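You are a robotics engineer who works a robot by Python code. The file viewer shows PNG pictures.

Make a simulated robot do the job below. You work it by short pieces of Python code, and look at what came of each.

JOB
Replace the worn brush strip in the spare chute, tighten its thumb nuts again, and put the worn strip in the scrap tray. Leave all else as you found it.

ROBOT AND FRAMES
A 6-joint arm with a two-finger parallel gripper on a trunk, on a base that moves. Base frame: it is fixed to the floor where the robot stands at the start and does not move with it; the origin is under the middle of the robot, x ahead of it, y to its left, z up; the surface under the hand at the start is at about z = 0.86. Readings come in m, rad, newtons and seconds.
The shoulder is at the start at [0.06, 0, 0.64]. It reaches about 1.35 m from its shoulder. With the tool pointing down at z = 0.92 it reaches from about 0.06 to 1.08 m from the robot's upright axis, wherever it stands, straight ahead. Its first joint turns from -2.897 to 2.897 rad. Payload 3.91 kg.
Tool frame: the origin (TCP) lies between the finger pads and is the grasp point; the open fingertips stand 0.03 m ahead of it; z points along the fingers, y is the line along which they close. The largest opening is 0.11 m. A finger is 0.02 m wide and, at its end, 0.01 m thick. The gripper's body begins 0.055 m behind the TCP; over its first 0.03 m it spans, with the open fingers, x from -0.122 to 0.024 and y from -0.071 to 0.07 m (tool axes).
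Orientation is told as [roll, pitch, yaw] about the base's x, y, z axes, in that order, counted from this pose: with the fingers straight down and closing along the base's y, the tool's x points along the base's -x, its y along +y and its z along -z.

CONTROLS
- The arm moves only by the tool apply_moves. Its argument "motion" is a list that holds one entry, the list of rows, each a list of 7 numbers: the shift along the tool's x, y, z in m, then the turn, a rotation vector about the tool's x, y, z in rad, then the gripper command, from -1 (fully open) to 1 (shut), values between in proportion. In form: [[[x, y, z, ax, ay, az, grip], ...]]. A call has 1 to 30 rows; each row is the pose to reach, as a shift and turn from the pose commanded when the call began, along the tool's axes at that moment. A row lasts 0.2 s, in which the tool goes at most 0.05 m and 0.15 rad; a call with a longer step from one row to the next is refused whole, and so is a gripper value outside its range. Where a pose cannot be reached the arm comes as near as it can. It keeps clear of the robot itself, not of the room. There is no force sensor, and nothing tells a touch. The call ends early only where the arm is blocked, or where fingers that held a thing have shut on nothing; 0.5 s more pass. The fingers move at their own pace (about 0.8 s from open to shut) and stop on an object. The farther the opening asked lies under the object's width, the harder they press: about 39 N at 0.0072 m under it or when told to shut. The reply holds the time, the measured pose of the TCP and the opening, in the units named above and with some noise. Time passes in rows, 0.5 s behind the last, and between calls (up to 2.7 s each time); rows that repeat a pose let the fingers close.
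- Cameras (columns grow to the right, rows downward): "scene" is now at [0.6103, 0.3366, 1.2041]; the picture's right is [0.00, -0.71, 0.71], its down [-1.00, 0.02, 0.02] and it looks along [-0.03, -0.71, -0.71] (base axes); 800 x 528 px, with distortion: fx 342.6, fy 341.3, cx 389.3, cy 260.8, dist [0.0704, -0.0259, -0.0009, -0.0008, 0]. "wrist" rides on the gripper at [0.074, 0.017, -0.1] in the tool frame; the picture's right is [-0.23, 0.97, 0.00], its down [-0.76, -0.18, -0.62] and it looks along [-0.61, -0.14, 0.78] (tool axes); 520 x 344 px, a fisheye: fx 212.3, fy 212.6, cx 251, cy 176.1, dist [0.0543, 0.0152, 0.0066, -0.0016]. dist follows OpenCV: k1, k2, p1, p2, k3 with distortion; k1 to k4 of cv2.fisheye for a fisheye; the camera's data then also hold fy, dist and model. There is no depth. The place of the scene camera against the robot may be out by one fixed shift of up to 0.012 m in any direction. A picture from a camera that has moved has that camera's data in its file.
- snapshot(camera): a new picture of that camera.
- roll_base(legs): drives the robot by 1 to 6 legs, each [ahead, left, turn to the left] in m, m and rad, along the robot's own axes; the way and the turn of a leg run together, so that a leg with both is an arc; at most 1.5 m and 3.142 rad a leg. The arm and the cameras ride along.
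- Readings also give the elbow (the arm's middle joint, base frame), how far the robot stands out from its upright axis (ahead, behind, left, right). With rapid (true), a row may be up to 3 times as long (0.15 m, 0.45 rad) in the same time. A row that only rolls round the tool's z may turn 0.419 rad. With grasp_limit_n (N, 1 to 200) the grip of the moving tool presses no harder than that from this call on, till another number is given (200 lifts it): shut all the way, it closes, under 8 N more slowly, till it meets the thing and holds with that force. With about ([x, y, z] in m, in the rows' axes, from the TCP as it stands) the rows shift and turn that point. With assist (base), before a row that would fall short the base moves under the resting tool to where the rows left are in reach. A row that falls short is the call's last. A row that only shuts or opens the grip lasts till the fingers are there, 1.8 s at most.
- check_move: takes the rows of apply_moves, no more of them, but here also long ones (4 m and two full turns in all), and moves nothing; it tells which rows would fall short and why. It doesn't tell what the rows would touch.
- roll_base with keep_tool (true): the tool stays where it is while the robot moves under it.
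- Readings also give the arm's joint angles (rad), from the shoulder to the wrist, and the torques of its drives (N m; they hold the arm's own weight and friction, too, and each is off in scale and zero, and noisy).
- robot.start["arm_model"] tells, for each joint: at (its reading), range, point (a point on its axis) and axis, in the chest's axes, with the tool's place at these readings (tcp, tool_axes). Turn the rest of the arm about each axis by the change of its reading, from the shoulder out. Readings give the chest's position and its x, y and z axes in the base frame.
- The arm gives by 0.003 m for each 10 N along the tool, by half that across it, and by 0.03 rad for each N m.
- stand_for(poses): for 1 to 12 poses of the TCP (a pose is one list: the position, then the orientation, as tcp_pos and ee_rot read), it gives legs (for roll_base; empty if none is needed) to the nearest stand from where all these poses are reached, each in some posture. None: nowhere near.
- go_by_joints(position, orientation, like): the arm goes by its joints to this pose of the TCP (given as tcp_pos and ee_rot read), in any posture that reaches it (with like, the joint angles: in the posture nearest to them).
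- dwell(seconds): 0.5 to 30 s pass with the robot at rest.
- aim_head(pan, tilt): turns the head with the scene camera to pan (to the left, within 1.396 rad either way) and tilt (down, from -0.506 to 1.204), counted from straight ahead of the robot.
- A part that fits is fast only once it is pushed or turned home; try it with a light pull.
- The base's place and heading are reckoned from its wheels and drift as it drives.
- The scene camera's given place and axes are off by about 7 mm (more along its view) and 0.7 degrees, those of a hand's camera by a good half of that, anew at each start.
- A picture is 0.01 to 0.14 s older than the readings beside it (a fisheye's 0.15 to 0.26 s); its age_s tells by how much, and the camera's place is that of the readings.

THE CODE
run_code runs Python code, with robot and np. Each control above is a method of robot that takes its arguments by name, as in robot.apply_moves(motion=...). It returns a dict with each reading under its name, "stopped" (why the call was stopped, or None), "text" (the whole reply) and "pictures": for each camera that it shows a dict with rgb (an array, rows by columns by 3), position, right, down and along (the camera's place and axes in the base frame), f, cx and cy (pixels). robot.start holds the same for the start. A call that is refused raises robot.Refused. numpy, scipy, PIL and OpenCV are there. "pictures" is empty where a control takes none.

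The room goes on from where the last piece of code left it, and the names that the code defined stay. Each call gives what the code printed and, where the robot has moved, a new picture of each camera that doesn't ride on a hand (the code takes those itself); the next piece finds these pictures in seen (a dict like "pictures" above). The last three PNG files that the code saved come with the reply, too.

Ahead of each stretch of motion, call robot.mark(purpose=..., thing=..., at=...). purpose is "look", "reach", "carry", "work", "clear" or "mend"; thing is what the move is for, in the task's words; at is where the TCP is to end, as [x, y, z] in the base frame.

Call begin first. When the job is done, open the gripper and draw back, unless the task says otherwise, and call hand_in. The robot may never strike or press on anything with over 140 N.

Request:
begin()

```text
The code runs in /workdir/runs/start0.
time: 0.0
tcp_pos: [0.5043, 0.4147, 1.1539]
ee_rot: [-0.001, 0.0, -0.003]
grip_width: 0.11
joint angles: [-0.752, 0.04, 0.0, 1.377, 0.0, 1.723, 0.752]
joint torques: [0.78, -29.57, 0.5, -19.82, 0.15, 0.04, 0.12]
elbow: [0.1106, 0.0464, 1.2297]
robot x, y, heading: [0.0004, 0.0026, -0.0]
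stands out: [0.628, 0.305, 0.485, 0.305]
chest position: [0.0619, 0.0008, 0.6388]
chest axes: [[1.0, 0.0, -0.0026], [0.0, 1.0, -0.0015], [0.0026, 0.0015, 1.0]]
head pan, tilt: [-0.785, 0.033]
at 0 s; pictures: scene
```

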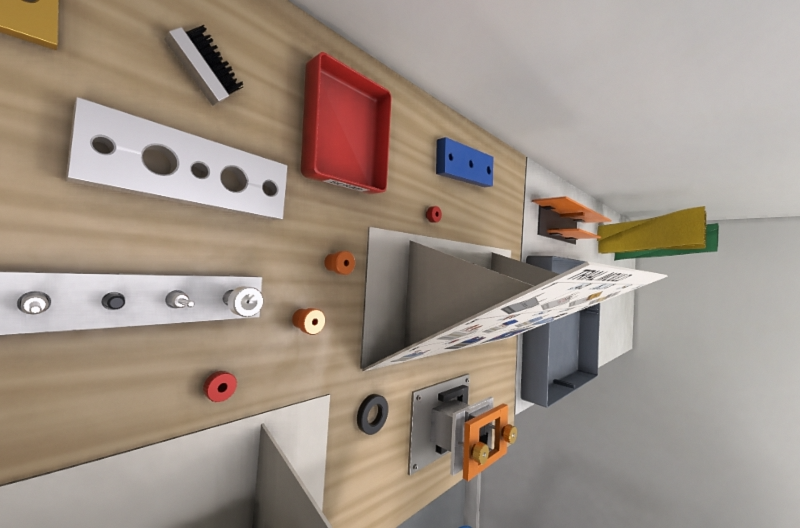

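```python
import numpy as np, cv2, os
from PIL import Image
print(robot.start.keys())
for k,v in robot.start.items():
    if k not in('pictures',): print(k, v)
for k,v in robot.start['pictures'].items():
    print(k,{a:b for a,b in v.items() if a!='rgb'})
w=robot.snapshot(camera='wrist')
print(w['text'])
p=w['pictures']['wrist']
print({a:b for a,b in p.items() if a!='rgb'})
Image.fromarray(p['rgb']).resize((1040,688),Image.LANCZOS).save('w0.png')
s=robot.start['pictures']['scene']
Image.fromarray(np.rot90(s['rgb'],1).copy()).resize((1056,1600),Image.LANCZOS).save('s0.png')
print([m for m in dir(robot) if not m.startswith('_')])
```

```text
dict_keys(['stopped', 'text', 'time', 'tcp_pos', 'ee_rot', 'grip_width', 'joint angles', 'joint torques', 'elbow', 'robot x, y, heading', 'stands out', 'chest position', 'chest axes', 'head pan, tilt', 'pictures', 'arm_model'])
stopped None
text time: 0.0
tcp_pos: [0.5043, 0.4147, 1.1539]
ee_rot: [-0.001, 0.0, -0.003]
grip_width: 0.11
joint angles: [-0.752, 0.04, 0.0, 1.377, 0.0, 1.723, 0.752]
joint torques: [0.78, -29.57, 0.5, -19.82, 0.15, 0.04, 0.12]
elbow: [0.1106, 0.0464, 1.2297]
robot x, y, heading: [0.0004, 0.0026, -0.0]
stands out: [0.628, 0.305, 0.485, 0.305]
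chest position: [0.0619, 0.0008, 0.6388]
chest axes: [[1.0, 0.0, -0.0026], [0.0, 1.0, -0.0015], [0.0026, 0.0015, 1.0]]
head pan, tilt: [-0.785, 0.033]
time 0.0
tcp_pos [0.5043, 0.4147, 1.1539]
ee_rot [-0.001, 0.0, -0.003]
grip_width 0.11
joint angles [-0.752, 0.04, 0.0, 1.377, 0.0, 1.723, 0.752]
joint torques [0.78, -29.57, 0.5, -19.82, 0.15, 0.04, 0.12]
elbow [0.1106, 0.0464, 1.2297]
robot x, y, heading [0.0004, 0.0026, -0.0]
stands out [0.628, 0.305, 0.485, 0.305]
chest position [0.0619, 0.0008, 0.6388]
chest axes [[1.0, 0.0, -0.0026], [0.0, 1.0, -0.0015], [0.0026, 0.0015, 1.0]]
head pan, tilt [-0.785, 0.033]
arm_model {'at': [-0.75311, 0.04049, 0.0, 1.37637, -0.00052, 1.72264, 0.75241], 'range': [[-2.86234, 2.86234], [-1.46608, 2.05949], [0.0, 0.0], [0.03491, 2.56563], [-2.86234, 2.86234], [-2.00713, 2.00713], [-3.00197, 3.00197]], 'point': [[-0.0013, -0.0007, -0.1493], [-0.0017, -0.001, 0.0007], [0.0031, 0.0037, 0.1784], [0.048, 0.0461, 0.5913], [0.1689, 0.1595, 0.6644], [0.437, 0.4109, 0.7225], [0.4373, 0.4111, 0.6525]], 'axis': [[0.0026, 0.0015, -1.0], [-0.6839, 0.7296, -0.0007], [0.0, 0.0, 0.0], [-0.6839, 0.7296, -0.0007], [0.7205, 0.6756, 0.1562], [-0.6838, 0.7296, -0.0012], [0.0045, 0.0025, -1.0]], 'slides': [False, False, False, False, False, False, False], 'tcp': [0.4379, 0.4114, 0.5175], 'tool_axes': [[-1.0, -0.0006, -0.0045], [-0.0006, 1.0, 0.0025], [0.0045, 0.0025, -1.0]]}
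scene {'position': array([0.6103, 0.3366, 1.2041]), 'right': array([ 0.0009, -0.7073,  0.7069]), 'down': array([-0.9994,  0.0233,  0.0246]), 'along': array([-0.0339, -0.7065, -0.7069]), 'f': 342.6, 'cx': 389.3, 'cy': 260.8, 'fy': 341.3, 'dist': array([ 0.0704, -0.0259, -0.0009, -0.0008,  0.    ]), 'model': 'radial', 'age_s': 0.043}
wrist {'position': array([0.43  , 0.4332, 1.2516]), 'right': array([ 0.2263,  0.9741, -0.0015]), 'down': array([ 0.7623, -0.1762,  0.6228]), 'along': array([ 0.6064, -0.1421, -0.7824]), 'f': 212.3, 'cx': 251.0, 'cy': 176.1, 'fy': 212.6, 'dist': array([ 0.0543,  0.0152,  0.0066, -0.0016]), 'model': 'fisheye', 'age_s': 0.181}
taken
{'position': array([0.43  , 0.4332, 1.2516]), 'right': array([ 0.2263,  0.9741, -0.0015]), 'down': array([ 0.7623, -0.1762,  0.6228]), 'along': array([ 0.6064, -0.1421, -0.7824]), 'f': 212.3, 'cx': 251.0, 'cy': 176.1, 'fy': 212.6, 'dist': array([ 0.0543,  0.0152,  0.0066, -0.0016]), 'model': 'fisheye', 'age_s': 0.181}
['Refused', 'start']
at 0 s; pictures: w0.png, s0.png
```

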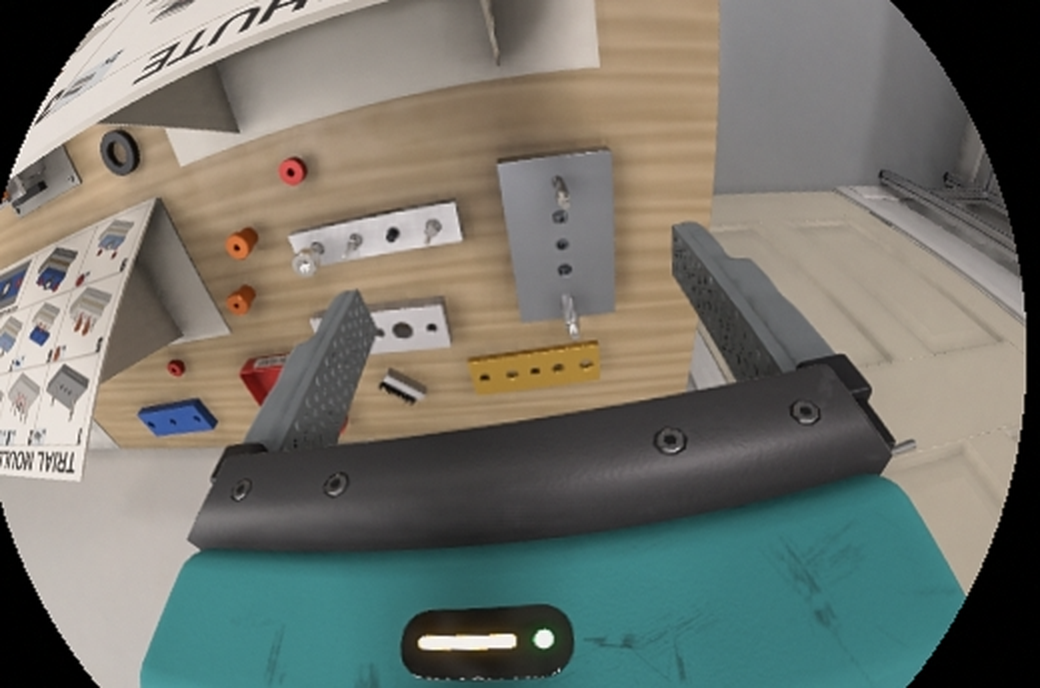

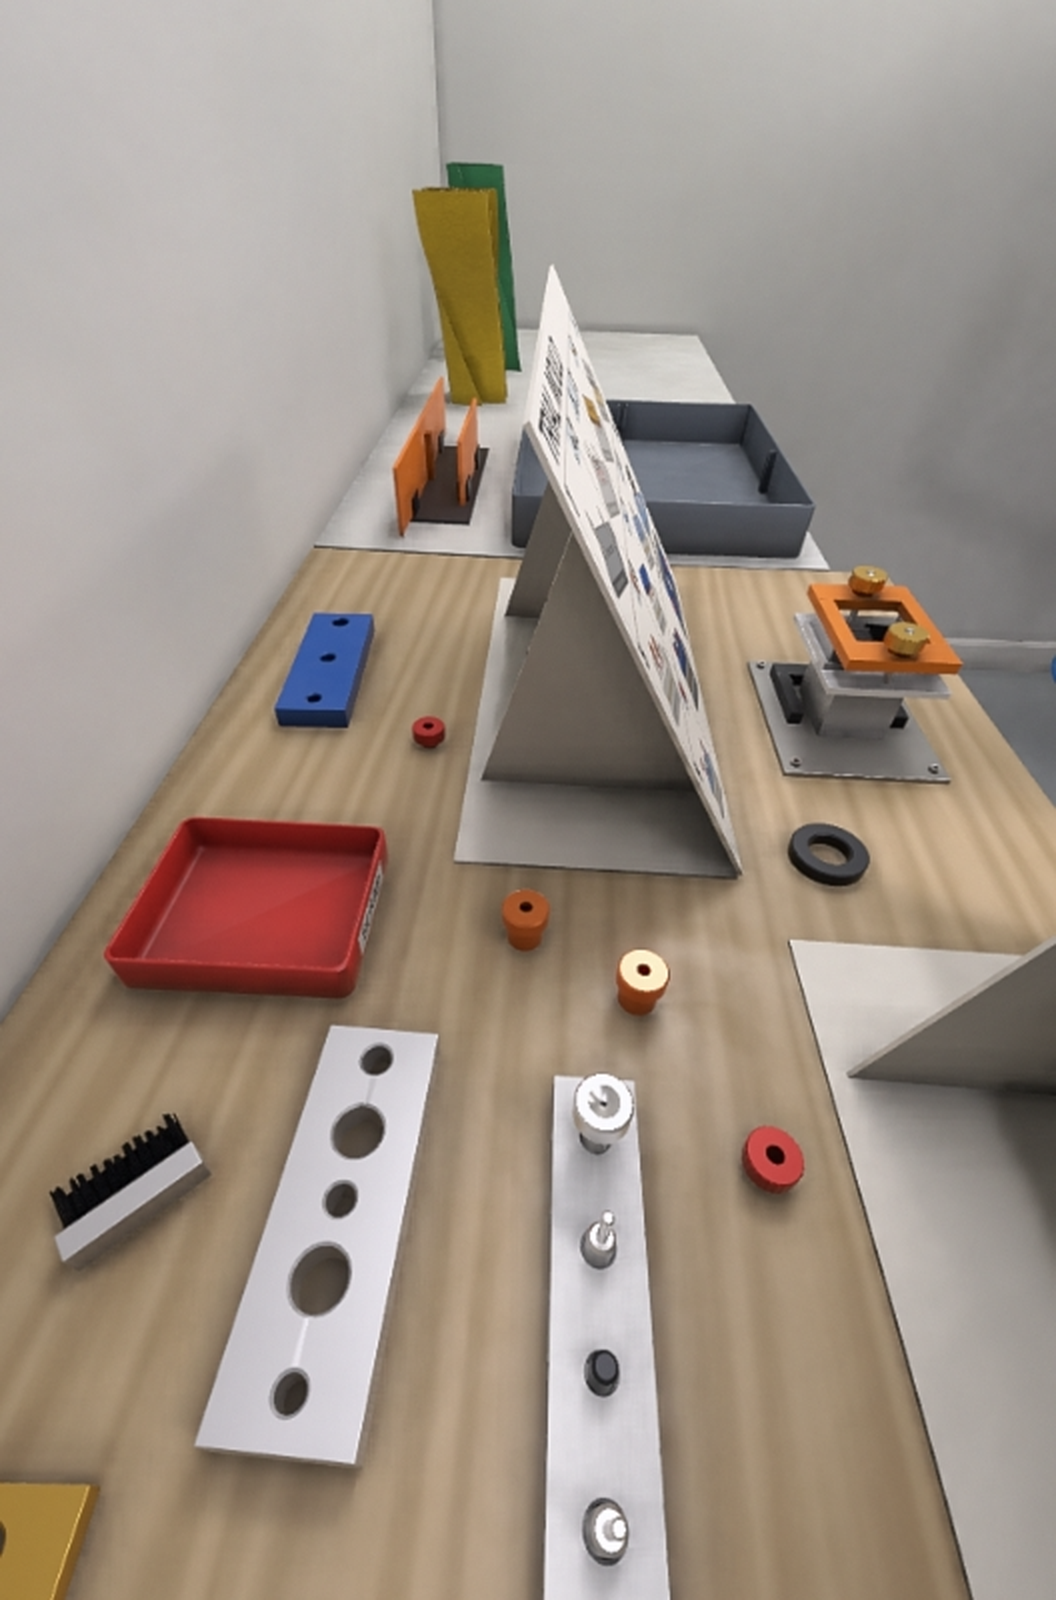

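```python
def K(p): return np.array([[p['f'],0,p['cx']],[0,p.get('fy',p['f']),p['cy']],[0,0,1.]])
def Rcam(p):
    R=np.array([p['right'],p['down'],p['along']],float).T
    u,_,vt=np.linalg.svd(R); return u@vt
def rays(p,uv):
    uv=np.asarray(uv,float).reshape(-1,1,2)
    if p['model']=='fisheye':
        n=cv2.fisheye.undistortPoints(uv,K(p),np.asarray(p['dist'],float))
    else:
        n=cv2.undistortPoints(uv,K(p),np.asarray(p['dist'],float))
    n=n.reshape(-1,2); d=np.c_[n,np.ones(len(n))]@Rcam(p).T
    return d/np.linalg.norm(d,axis=1,keepdims=True)
def onz(p,uv,z):
    d=rays(p,uv); o=np.asarray(p['position'],float)
    return o+d*((z-o[2])/d[:,2])[:,None]
def proj(p,X):
    X=np.asarray(X,float).reshape(-1,3); c=(X-np.asarray(p['position']))@Rcam(p)
    if p['model']=='fisheye':
        r=np.hypot(c[:,0],c[:,1]); th=np.arctan2(r,c[:,2]); k=p['dist']
        td=th*(1+k[0]*th**2+k[1]*th**4+k[2]*th**6+k[3]*th**8); s=td/np.maximum(r,1e-9)
        return np.c_[p['f']*c[:,0]*s+p['cx'],p['fy']*c[:,1]*s+p['cy']]
    x=c[:,0]/c[:,2];y=c[:,1]/c[:,2];r2=x*x+y*y;k1,k2,p1,p2,k3=p['dist']
    f=1+k1*r2+k2*r2**2+k3*r2**3
    xd=x*f+2*p1*x*y+p2*(r2+2*x*x); yd=y*f+p1*(r2+2*y*y)+2*p2*x*y
    o=np.c_[p['f']*xd+p['cx'],p['fy']*yd+p['cy']]
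    o[(c[:,2]<=0)|(r2>3)]=-1000
    return o
def ortho(p,x0,x1,y0,y1,z,res=0.001):
    xs=np.arange(x1,x0,-res); ys=np.arange(y1,y0,-res)
    Y,X=np.meshgrid(ys,xs); P=np.c_[X.ravel(),Y.ravel(),np.full(X.size,z)]
    uv=proj(p,P).astype(np.float32)
    return cv2.remap(p['rgb'],uv[:,0].reshape(X.shape),uv[:,1].reshape(X.shape),cv2.INTER_CUBIC)
def crop(p,u0,v0,u1,v1,s,name,grid=None):
    im=p['rgb'] if isinstance(p,dict) else p
    c=cv2.resize(im[v0:v1,u0:u1],None,fx=s,fy=s,interpolation=cv2.INTER_CUBIC)
    if grid:
        for u in range((u0//grid+1)*grid,u1,grid):
            x=int((u-u0+.5)*s); cv2.line(c,(x,0),(x,8),(0,255,255),1); cv2.putText(c,str(u),(x-12,20),0,0.4,(0,255,255),1)
        for v in range((v0//grid+1)*grid,v1,grid):
            y=int((v-v0+.5)*s); cv2.line(c,(0,y),(8,y),(0,255,255),1); cv2.putText(c,str(v),(10,y+4),0,0.4,(0,255,255),1)
    Image.fromarray(c).save(name); return c
S0=robot.start['pictures']['scene']; W0=p
np.set_printoptions(precision=4,suppress=True)
print('chute base',onz(S0,[(413,391),(468,374),(409,475)],0.86))
print('tray',onz(S0,[(322,52),(391,92),(386,192),(303,175)],0.885))
print('brush',onz(S0,[(168,32),(214,103),(205,60)],0.865))
print('card1 base',onz(S0,[(369,227),(361,369)],0.86),'card2 base',onz(S0,[(330,395),(0,484)],0.86))
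print('ring',onz(S0,[(373,414)],0.865))
print('wrist: brush',onz(W0,[(201,193)],0.865),'ring',onz(W0,[(60,76)],0.865), 'card2',onz(W0,[(91,82),(299,33)],0.86))
crop(S0,390,350,550,500,7,'a.png',10)
crop(S0,150,10,270,120,8,'b.png',10)
```

```text
chute base [[ 0.392  -0.059   0.86  ]
 [ 0.3786 -0.2135  0.86  ]
 [ 0.2682 -0.05    0.86  ]]
tray [[0.8196 0.1187 0.885 ]
 [0.8121 0.0148 0.885 ]
 [0.6844 0.0238 0.885 ]
 [0.6873 0.1443 0.885 ]]
brush [[0.7879 0.2538 0.865 ]
 [0.7418 0.2208 0.865 ]
 [0.7766 0.2268 0.865 ]]
card1 base [[0.64   0.0311 0.86  ]
 [0.4518 0.0452 0.86  ]] card2 base [[0.4325 0.0941 0.86  ]
 [0.4544 0.3542 0.86  ]]
ring [[0.3883 0.0282 0.865 ]]
wrist: brush [[0.7543 0.2273 0.865 ]] ring [[0.3737 0.0289 0.865 ]] card2 [[0.4178 0.0965 0.86  ]
 [0.4516 0.5107 0.86  ]]
at 0 s; pictures: a.png, b.png
```

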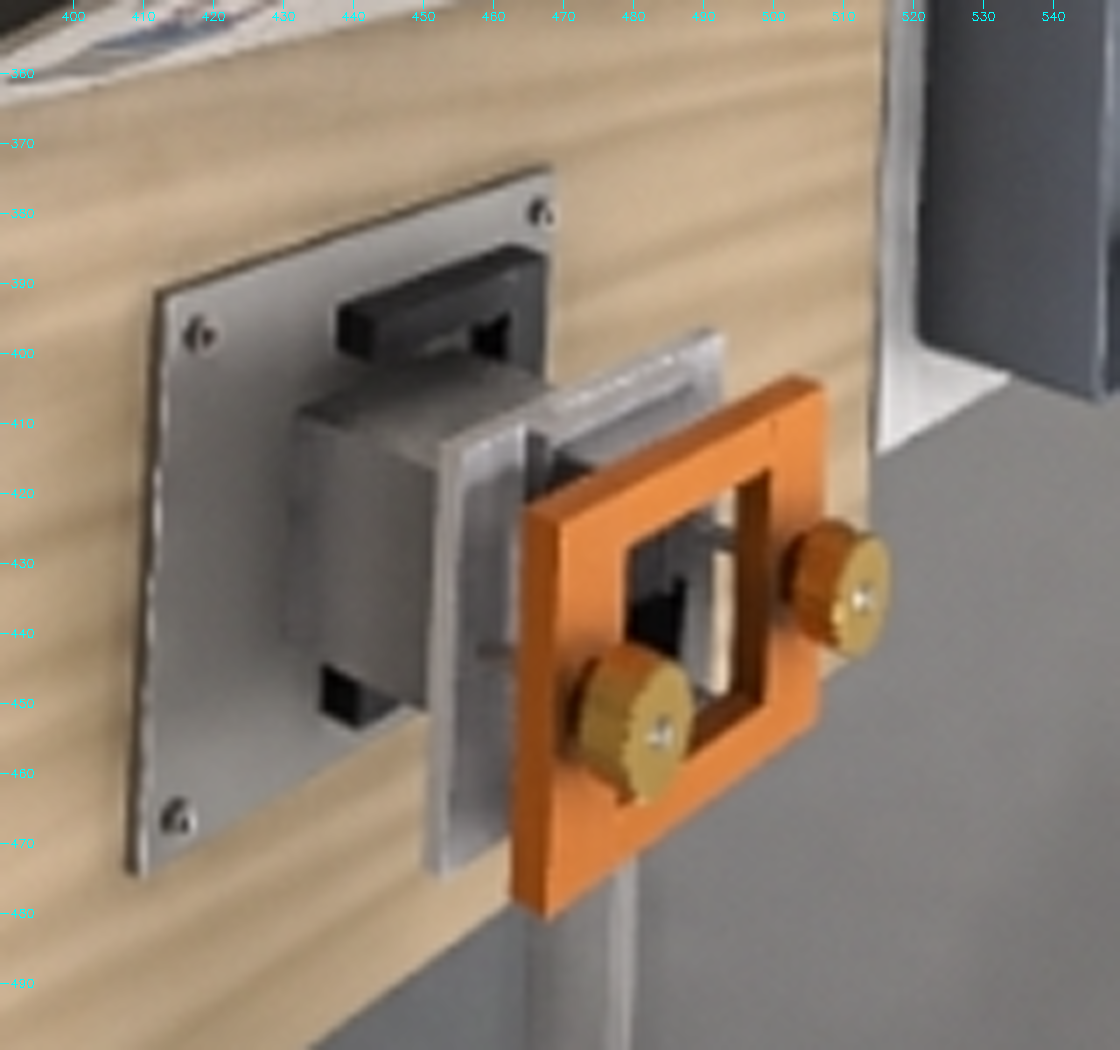

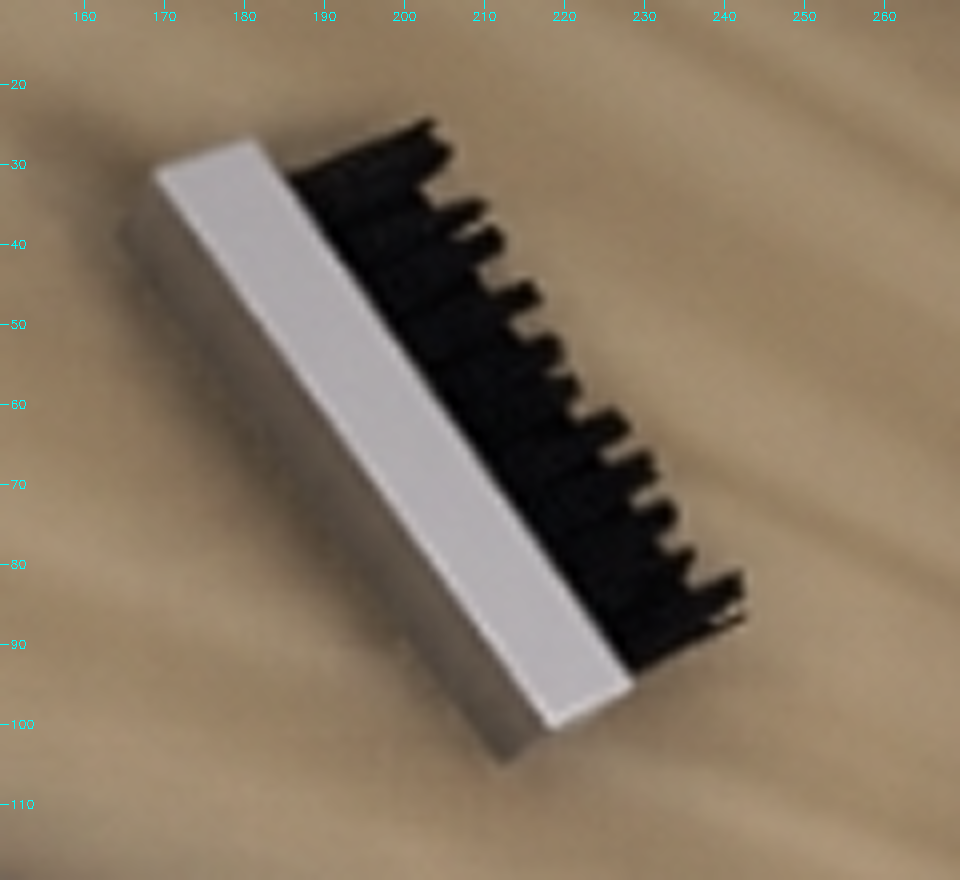

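```python
robot.mark(purpose='look',thing='spare chute',at=[0.504,0.415,1.154])
r=robot.aim_head(pan=-0.6,tilt=0.75)
print(r['text'])
for k,v in r['pictures'].items(): print(k,{a:b for a,b in v.items() if a!='rgb'})
S1=robot.snapshot(camera='scene')['pictures']['scene']
Image.fromarray(S1['rgb']).resize((1600,1056),Image.LANCZOS).save('s1.png')
```

```text
time: 1.4
tcp_pos: [0.5045, 0.4149, 1.1535]
ee_rot: [-0.003, 0.002, -0.003]
grip_width: 0.11
joint angles: [-0.752, 0.042, 0.0, 1.377, 0.0, 1.723, 0.752]
joint torques: [0.9, -29.22, 0.47, -18.75, 0.05, -0.1, 0.13]
elbow: [0.111, 0.0484, 1.2324]
robot x, y, heading: [0.0004, 0.0026, -0.0]
stands out: [0.613, 0.305, 0.485, 0.305]
chest position: [0.0619, 0.0008, 0.6388]
chest axes: [[1.0, 0.0, -0.0026], [0.0, 1.0, -0.0015], [0.0026, 0.0015, 1.0]]
head pan, tilt: [-0.646, 0.572]
cut short: leg 1
at 1 s; pictures: scene, s1.png
```

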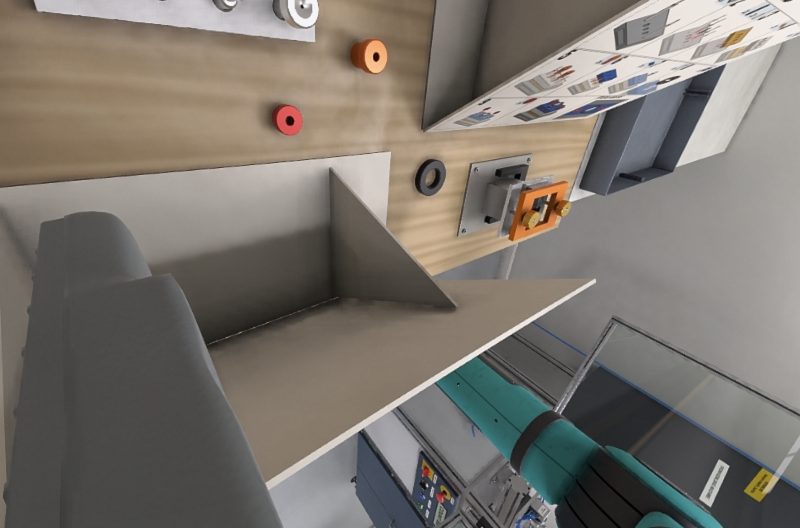

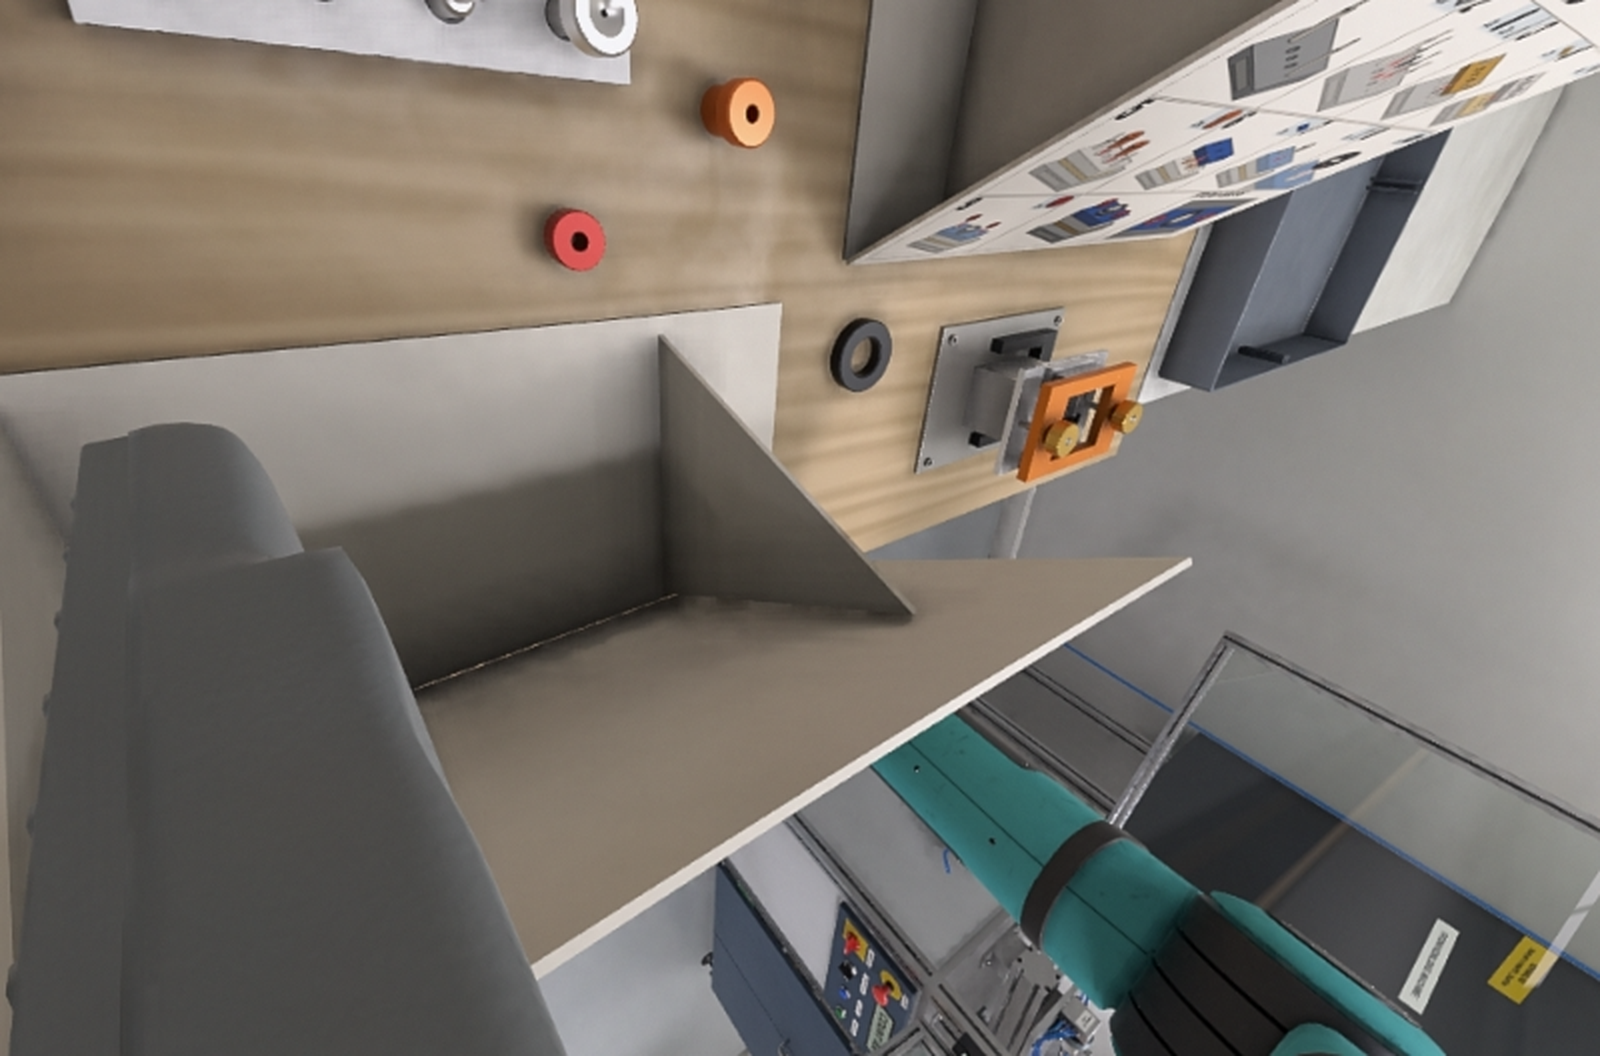

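```python
print(r['stopped'], r.keys())
print({a:b for a,b in S1.items() if a!='rgb'})
def tri(obs):
    A=np.zeros((3,3));b=np.zeros(3);L=[]
    for p,uv in obs:
        d=rays(p,[uv])[0];o=np.asarray(p['position']);M=np.eye(3)-np.outer(d,d);A+=M;b+=M@o;L.append((M,o))
    X=np.linalg.solve(A,b)
    return X,[round(float(np.linalg.norm(M@(X-o))),4) for M,o in L]
print('chute base',onz(S1,[(471,163),(531,154),(458,236)],0.86))
print('card2 base corner',onz(S1,[(390,152),(339,297)],0.86))
print('bench edge',onz(S1,[(435,275),(510,245),(557,226)],0.86))
print('ring',tri([(S0,(373,414)),(W0,(60,76))]),tri([(S1,(430,177)),(W0,(60,76))]))
print('red',tri([(S0,(223,387)),(W0,(145,86))]),tri([(S1,(290,120)),(W0,(145,86))]))
print('corner',tri([(S0,(330,395)),(W0,(91,82))]),tri([(S1,(390,152)),(W0,(91,82))]))
print('card top ray',rays(S1,[(595,281),(268,485)]))
d=rays(S1,[(595,281)])[0];o=S1['position']
for y in (0.09,0.1,0.11): print(o+d*(y-o[1])/d[1])
d=rays(S0,[(586,262),(667,275)]);o=S0['position']
for y in (0.03,0.04,0.05): print(o+d[0]*(y-o[1])/d[0][1])
for z in (1.10,1.12,1.13): print(onz(S0,[(586,262),(667,275)],z))
crop(W0,0,0,260,172,5,'a.png',20)
```

```text
None dict_keys(['stopped', 'text', 'time', 'tcp_pos', 'ee_rot', 'grip_width', 'joint angles', 'joint torques', 'elbow', 'robot x, y, heading', 'stands out', 'chest position', 'chest axes', 'head pan, tilt', 'cut short', 'pictures'])
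{'position': array([0.5506, 0.3512, 1.1974]), 'right': array([ 0.0015, -0.7977,  0.603 ]), 'down': array([-0.8404,  0.3258,  0.433 ]), 'along': array([-0.5419, -0.5074, -0.6699]), 'f': 342.6, 'cx': 389.3, 'cy': 260.8, 'fy': 341.3, 'dist': array([ 0.0704, -0.0259, -0.0009, -0.0008,  0.    ]), 'model': 'radial', 'age_s': 0.031}
chute base [[ 0.3934 -0.0579  0.86  ]
 [ 0.3795 -0.2129  0.86  ]
 [ 0.2713 -0.05    0.86  ]]
card2 base corner [[0.435  0.0948 0.86  ]
 [0.2517 0.1825 0.86  ]]
bench edge [[ 0.2102 -0.0031  0.86  ]
 [ 0.1963 -0.2133  0.86  ]
 [ 0.1856 -0.3876  0.86  ]]
ring (array([0.3701, 0.0024, 0.8382]), [0.0011, 0.0011]) (array([ 0.3667, -0.0216,  0.8144]), [0.0017, 0.0017])
red (array([0.4726, 0.2093, 0.8488]), [0.0028, 0.0028]) (array([0.4753, 0.1974, 0.8266]), [0.0036, 0.0036])
corner (array([0.4171, 0.0728, 0.8311]), [0.0009, 0.0009]) (array([0.4165, 0.0536, 0.808 ]), [0.0014, 0.0014])
card top ray [[-0.5079 -0.8246 -0.2494]
 [-0.8736 -0.0205 -0.4862]]
[0.3897 0.09   1.1184]
[0.3959 0.1    1.1214]
[0.402  0.11   1.1245]
[0.6    0.03   1.1186]
[0.6003 0.04   1.1214]
[0.6007 0.05   1.1242]
[[ 0.5978 -0.0366  1.1   ]
 [ 0.5591 -0.5358  1.1   ]]
[[ 0.6002  0.0351  1.12  ]
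 [ 0.569  -0.3682  1.12  ]]
[[ 0.6014  0.0709  1.13  ]
 [ 0.5739 -0.2844  1.13  ]]
at 1 s; pictures: a.png
```

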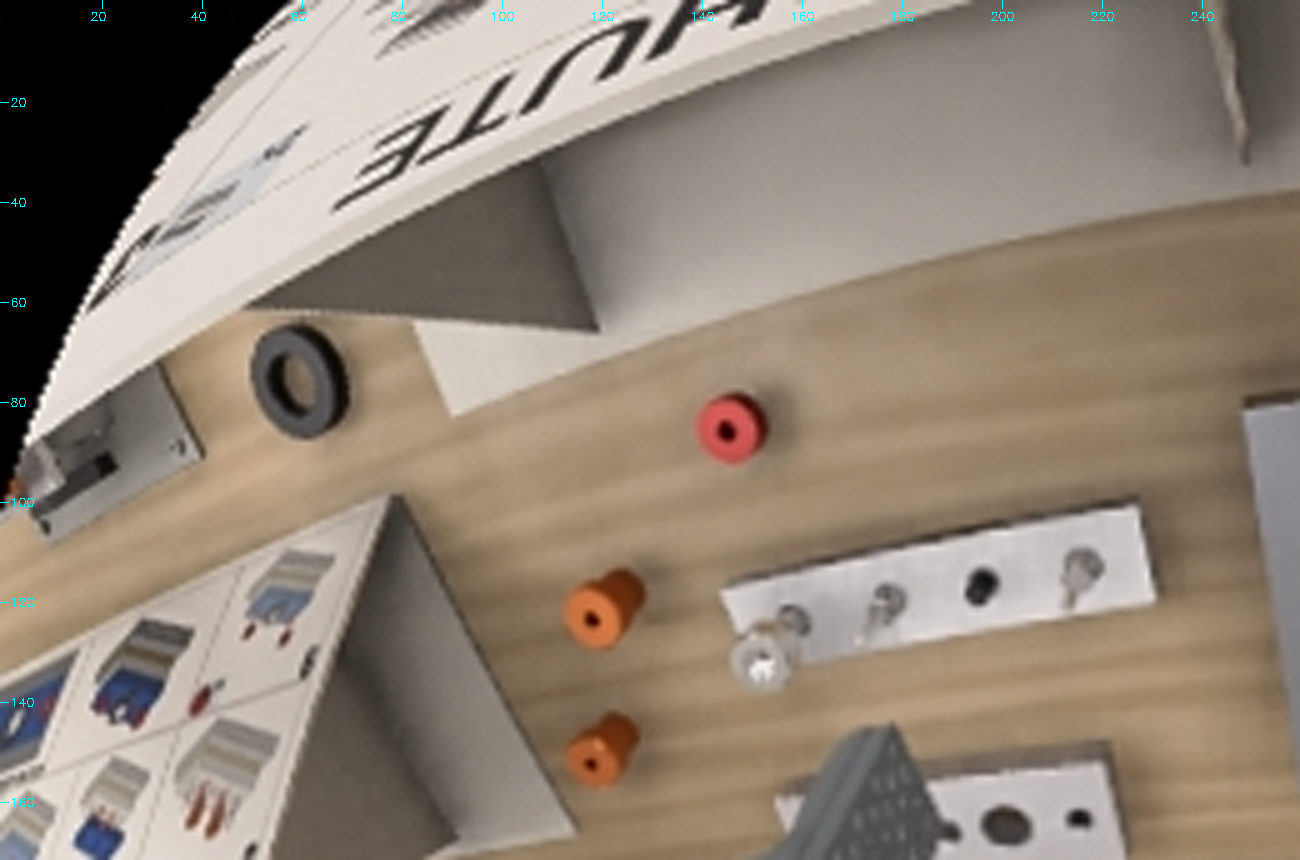

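```python
from scipy.spatial.transform import Rotation as Ro
from scipy.interpolate import PchipInterpolator
from scipy.optimize import least_squares
R0=np.diag([-1.,1,-1])
def RR(rpy): return Ro.from_euler('xyz',rpy).as_matrix()@R0
def rpy_of(R): return Ro.from_matrix(R@R0).as_euler('xyz')
class St: pass
st=St(); st.p=np.array([0.5044,0.4148,1.1537]); st.e=np.array([-0.001,0.0,-0.003]); st.g=-1.0; st.last=r
def G(w): return float(np.clip(1-2*w/0.11,-1,1))
def plan(wps,v=0.04,w=0.13,ease=True):
    # wps: list of (pos, rpy, grip)
    P=[np.r_[st.p,st.e,st.g]]
    for q in wps:
        P.append(np.r_[q[0], P[-1][3:6] if q[1] is None else q[1], P[-1][6] if q[2] is None else q[2]])
    P=np.array(P,float)
    d=np.maximum(np.linalg.norm(np.diff(P[:,:3],axis=0),axis=1)/v,np.linalg.norm(np.diff(P[:,3:6],axis=0),axis=1)/w)
    d=np.maximum(d,0.5); s=np.r_[0,np.cumsum(d)]
    f=PchipInterpolator(s,P); ss=np.linspace(0,s[-1],600); Q=f(ss)
    dd=np.maximum(np.maximum(np.linalg.norm(np.diff(Q[:,:3],axis=0),axis=1)/v,np.linalg.norm(np.diff(Q[:,3:6],axis=0),axis=1)/w),1e-6)
    a=np.r_[0,np.cumsum(dd)]; L=a[-1]
    n=max(1,int(np.ceil(L+(1 if ease and L>1 else 0))))
    wts=np.ones(n)
    if ease and n>2: wts[0]=wts[-1]=0.5
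    t=np.cumsum(wts)/wts.sum()*L
    return f(np.interp(t,a,ss))
def torows(Q):
    Rc=RR(st.e); rows=[]
    for q in Q:
        rows.append([*map(float,Rc.T@(q[:3]-st.p)),*map(float,Ro.from_matrix(Rc.T@RR(q[3:6])).as_rotvec()),float(np.clip(q[6],-1,1))])
    return rows
LOG=[]
def brief(r):
    print('t',r['time'],'tcp',r['tcp_pos'],'rot',r['ee_rot'],'w',r['grip_width'],'stopped',r['stopped'])
    print('  cmd',st.p,st.e,' q',r['joint angles'],' tq',r['joint torques'])
    ex=[k for k in r if k not in robot.start]
    for k in ex: print('  ',k,r[k])
def run(Q,quiet=False,**kw):
    Q=np.array(Q)
    for i in range(0,len(Q),30):
        q=Q[i:i+30]; r=robot.apply_moves(motion=[torows(q)],**kw)
        st.p=q[-1,:3].copy(); st.e=q[-1,3:6].copy(); st.g=float(q[-1,6]); st.last=r
        LOG.append((st.p.copy(),st.e.copy(),{k:v for k,v in r.items() if k!='pictures'}))
        if r['stopped'] or [k for k in r if k not in robot.start]:
            print(r['text']); 
            if r['stopped']: raise RuntimeError('stopped')
    if not quiet: brief(r)
    return r
def go(wps,v=0.04,w=0.13,quiet=False,**kw): return run(plan(wps,v,w),quiet=quiet,**kw)
PICS={}
def snap(cam,name):
    p=robot.snapshot(camera=cam)['pictures'][cam]; p['rd']={k:v for k,v in st.last.items() if k!='pictures'}; p['cam']=cam; p['cmd']=(st.p.copy(),st.e.copy()); PICS[name]=p; return p
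for n_,p_,c_,r_ in (('S0',S0,'scene',robot.start),('W0',W0,'wrist',robot.start),('S1',S1,'scene',r)):
    p_['rd']={k:v for k,v in r_.items() if k!='pictures'}; p_['cam']=c_; PICS[n_]=p_
AM=robot.start['arm_model']
def fk(q,rd=None):
    rd=rd or st.last
    C=np.array(rd['chest axes']).T; c=np.array(rd['chest position'])
    R=np.eye(3);t=np.zeros(3);pts=[];ax=[]
    for i in range(7):
        a=np.array(AM['axis'][i]);p=np.array(AM['point'][i])
        pts.append(c+C@(R@p+t)); ax.append(C@R@a)
        Ri=Ro.from_rotvec(a*(q[i]-AM['at'][i])).as_matrix()
        t=t+R@(p-Ri@p);R=R@Ri
    return c+C@(R@np.array(AM['tcp'])+t), C@R@np.array(AM['tool_axes']).T, np.array(pts), np.array(ax)
def ik(p,e,q0=None,rd=None):
    q0=np.array(q0 if q0 is not None else st.last['joint angles'],float); idx=[0,1,3,4,5,6]; Rt=RR(e)
    def f(x):
        q=np.zeros(7);q[idx]=x;t,R,_,_=fk(q,rd); return np.r_[t-p,0.3*Ro.from_matrix(R@Rt.T).as_rotvec()]
    s=least_squares(f,q0[idx]); q=np.zeros(7);q[idx]=s.x; return q
print(fk(r['joint angles'])[:2])
Q=plan([([0.47,0.405,1.195],[0,0,0],None),([0.25,0.32,1.20],None,None),([0.07,0.28,1.17],None,None)])
print(Q[:,:3]); print(robot.check_move(motion=[torows(Q)])['text'])
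# upper arm width from S1
_,_,pts,_=fk(r['joint angles'])
a,b=pts[1],pts[3]; u=(b-a)/np.linalg.norm(b-a)
for uv in [(437,382),(477,357),(511,461),(553,411),(556,504),(600,446)]:
    d=rays(S1,[uv])[0];n=np.cross(u,d);n/=np.linalg.norm(n)
    A=np.c_[u,-d];x=np.linalg.lstsq(A,S1['position']-a,rcond=None)[0]
    print(uv,(S1['position']-a)@n,x[0])
```

```text
(array([0.502 , 0.413 , 1.1533]), array([[-1.    ,  0.    , -0.0003],
       [ 0.    ,  1.    , -0.0003],
       [ 0.0003, -0.0003, -1.    ]]))
[[0.4942 0.4121 1.1707]
 [0.4664 0.4039 1.1952]
 [0.429  0.39   1.1972]
 [0.3921 0.3746 1.1984]
 [0.3553 0.3589 1.1992]
 [0.3184 0.3437 1.1997]
 [0.2809 0.3298 1.1999]
 [0.2427 0.318  1.1999]
 [0.2042 0.3077 1.1973]
 [0.1658 0.2984 1.1916]
 [0.1275 0.2902 1.1837]
 [0.0892 0.2831 1.1747]
 [0.07   0.28   1.17  ]]
every row is in reach
(437, 382) -0.04111579586005412 0.31037354696271907
(477, 357) 0.034012986025111915 0.3357281515816205
(511, 461) -0.04375184937632993 0.4643359436351339
(553, 411) 0.04264759140126541 0.46660073147119685
(556, 504) -0.04079010843254154 0.5264708909779852
(600, 446) 0.045049779761774024 0.5264532363168837
at 1 s; pictures: scene
```

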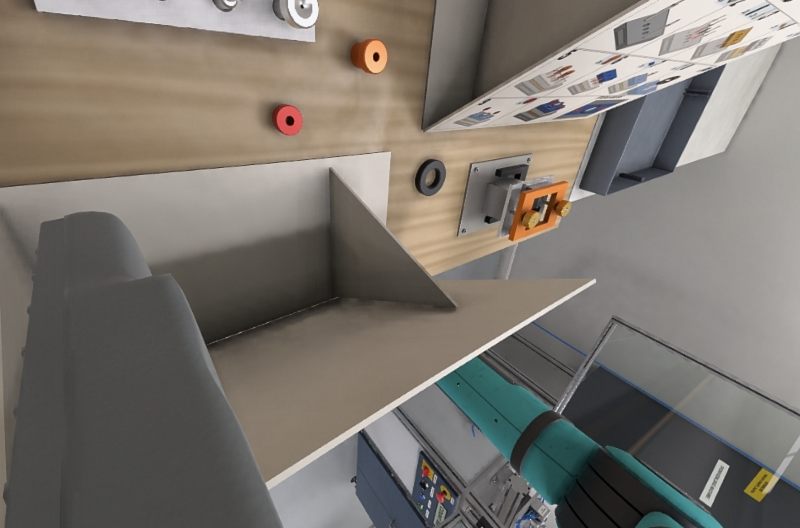

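```python
robot.mark(purpose='look',thing='new brush strip and chute card',at=[0.504,0.415,1.154])
r=robot.aim_head(pan=0.0,tilt=-0.45); st.last=r
print(r['text'])
S2=snap('scene','S2'); print({a:b for a,b in S2.items() if a in('position','right','down','along')})
Image.fromarray(S2['rgb']).resize((1600,1056),Image.LANCZOS).save('s1.png')
```

```text
time: 3.0
tcp_pos: [0.5045, 0.4149, 1.1535]
ee_rot: [-0.003, 0.002, -0.003]
grip_width: 0.11
joint angles: [-0.752, 0.042, 0.0, 1.377, 0.0, 1.723, 0.752]
joint torques: [0.05, -28.93, -0.23, -18.53, 0.12, -0.09, 0.05]
elbow: [0.111, 0.0484, 1.2324]
robot x, y, heading: [0.0004, 0.0026, -0.0]
stands out: [0.664, 0.305, 0.485, 0.305]
chest position: [0.062, 0.0008, 0.6388]
chest axes: [[1.0, 0.0, -0.0026], [0.0, 1.0, -0.0015], [0.0026, 0.0015, 1.0]]
head pan, tilt: [-0.002, -0.45]
{'position': array([0.6596, 0.415 , 1.1936]), 'right': array([ 0.0006, -1.    ,  0.0033]), 'down': array([-0.9013, -0.002 , -0.4332]), 'along': array([ 0.4332, -0.0027, -0.9013])}
at 3 s; pictures: scene, s1.png
```

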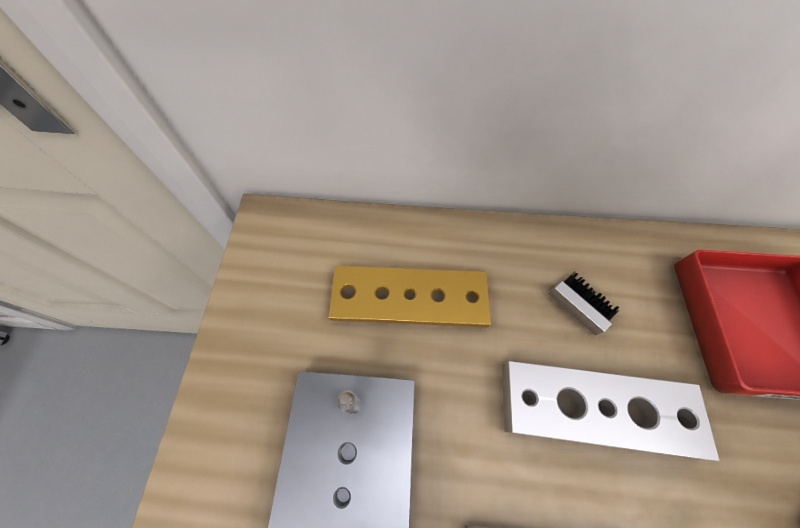

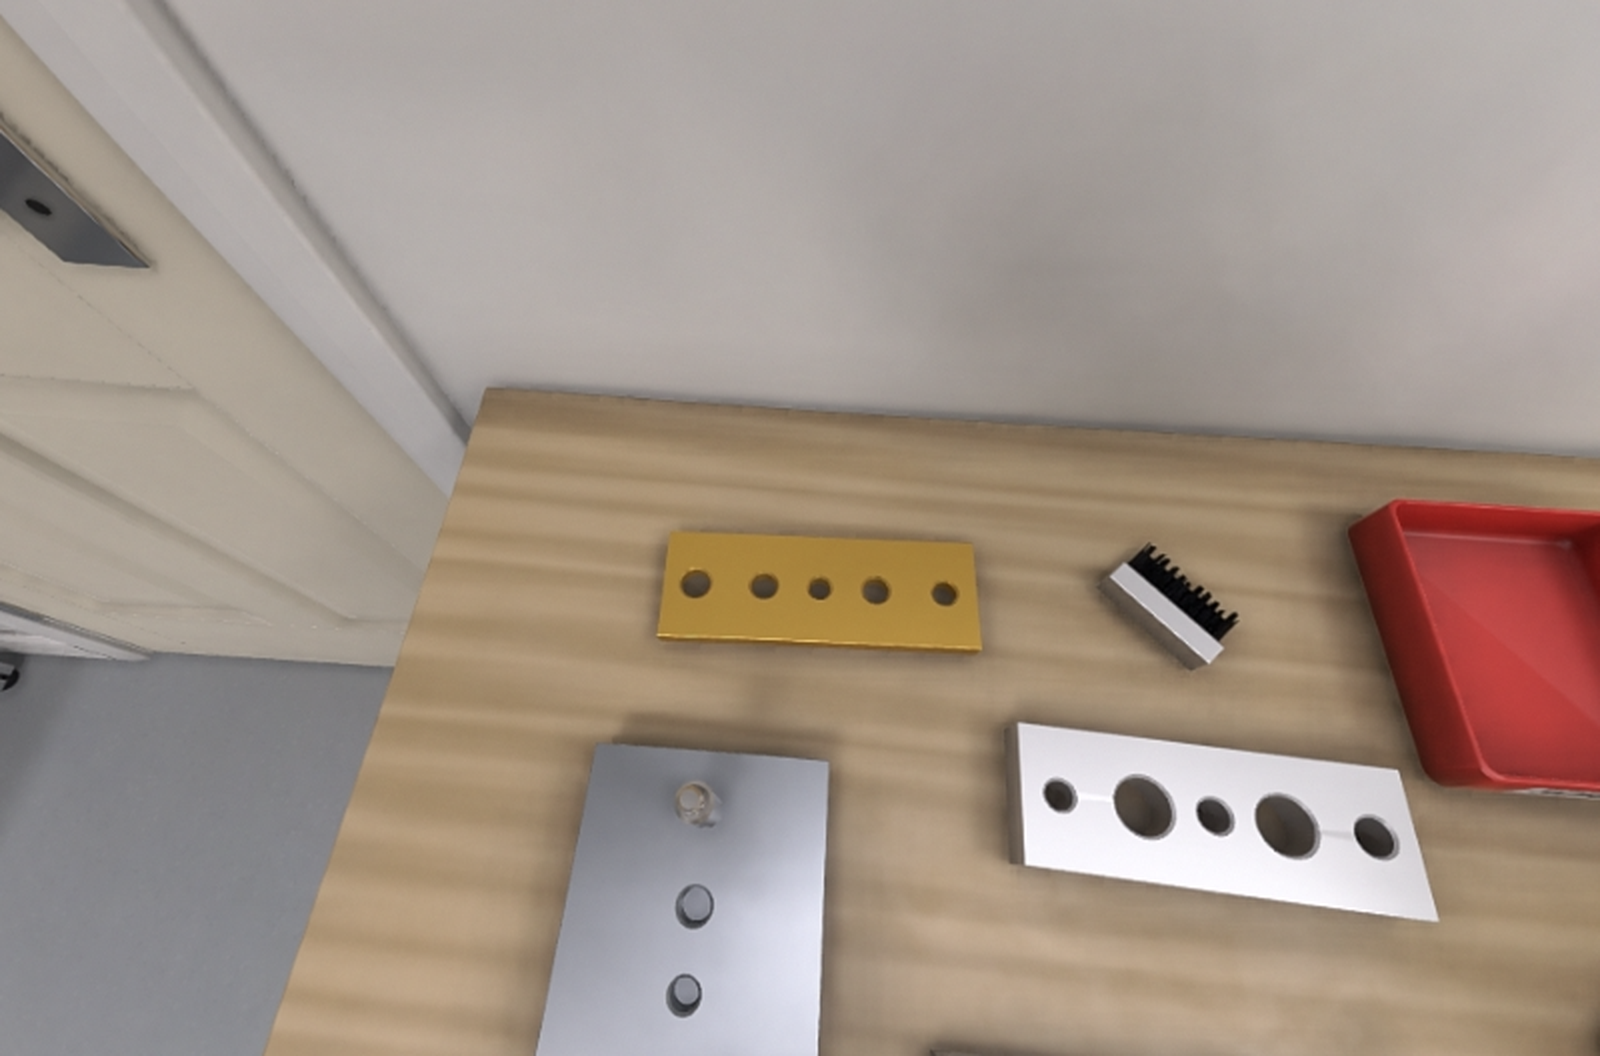

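```python
robot.mark(purpose='look',thing='instruction card of the spare chute',at=[0.07,0.28,1.15])
r=go([([0.47,0.405,1.195],[0,0,0],None),([0.25,0.32,1.195],None,None),([0.07,0.28,1.15],None,None)])
S3=snap('scene','S3'); W3=snap('wrist','W3'); print({a:b for a,b in S3.items() if a in('position','right','down','along')}); print(r['stands out'],r['head pan, tilt'],r['elbow'])
Image.fromarray(S3['rgb']).resize((1600,1056),Image.LANCZOS).save('s1.png')
Image.fromarray(W3['rgb']).resize((1040,688),Image.LANCZOS).save('w1.png')
```

```text
time: 7.1
tcp_pos: [0.0695, 0.2791, 1.1515]
ee_rot: [-0.001, 0.002, -0.003]
grip_width: 0.11
joint angles: [-1.539, -0.499, 0.0, 1.833, 0.0, 1.808, 1.539]
joint torques: [-0.15, 6.62, 0.08, -18.64, 0.08, 0.12, 0.11]
elbow: [0.0496, -0.2441, 1.1834]
joints allow a turn about the tool's z of: [1.222, -4.189]
robot x, y, heading: [0.0004, 0.0026, -0.0]
stands out: [0.305, 0.305, 0.347, 0.321]
chest position: [0.0612, -0.0003, 0.6398]
chest axes: [[1.0, 0.0, -0.0009], [0.0, 1.0, 0.0004], [0.0009, -0.0004, 1.0]]
head pan, tilt: [-0.002, -0.45]
t 7.1 tcp [0.0695, 0.2791, 1.1515] rot [-0.001, 0.002, -0.003] w 0.11 stopped None
  cmd [0.07 0.28 1.15] [0. 0. 0.]  q [-1.539, -0.499, 0.0, 1.833, 0.0, 1.808, 1.539]  tq [-0.15, 6.62, 0.08, -18.64, 0.08, 0.12, 0.11]
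   joints allow a turn about the tool's z of [1.222, -4.189]
{'position': array([0.2252, 0.2773, 1.1919]), 'right': array([ 0.0005, -1.    ,  0.0017]), 'down': array([-0.9011, -0.0012, -0.4336]), 'along': array([ 0.4336, -0.0014, -0.9011])}
[0.305, 0.305, 0.347, 0.321] [-0.002, -0.45] [0.0496, -0.2441, 1.1834]
at 7 s; pictures: scene, s1.png, w1.png
```

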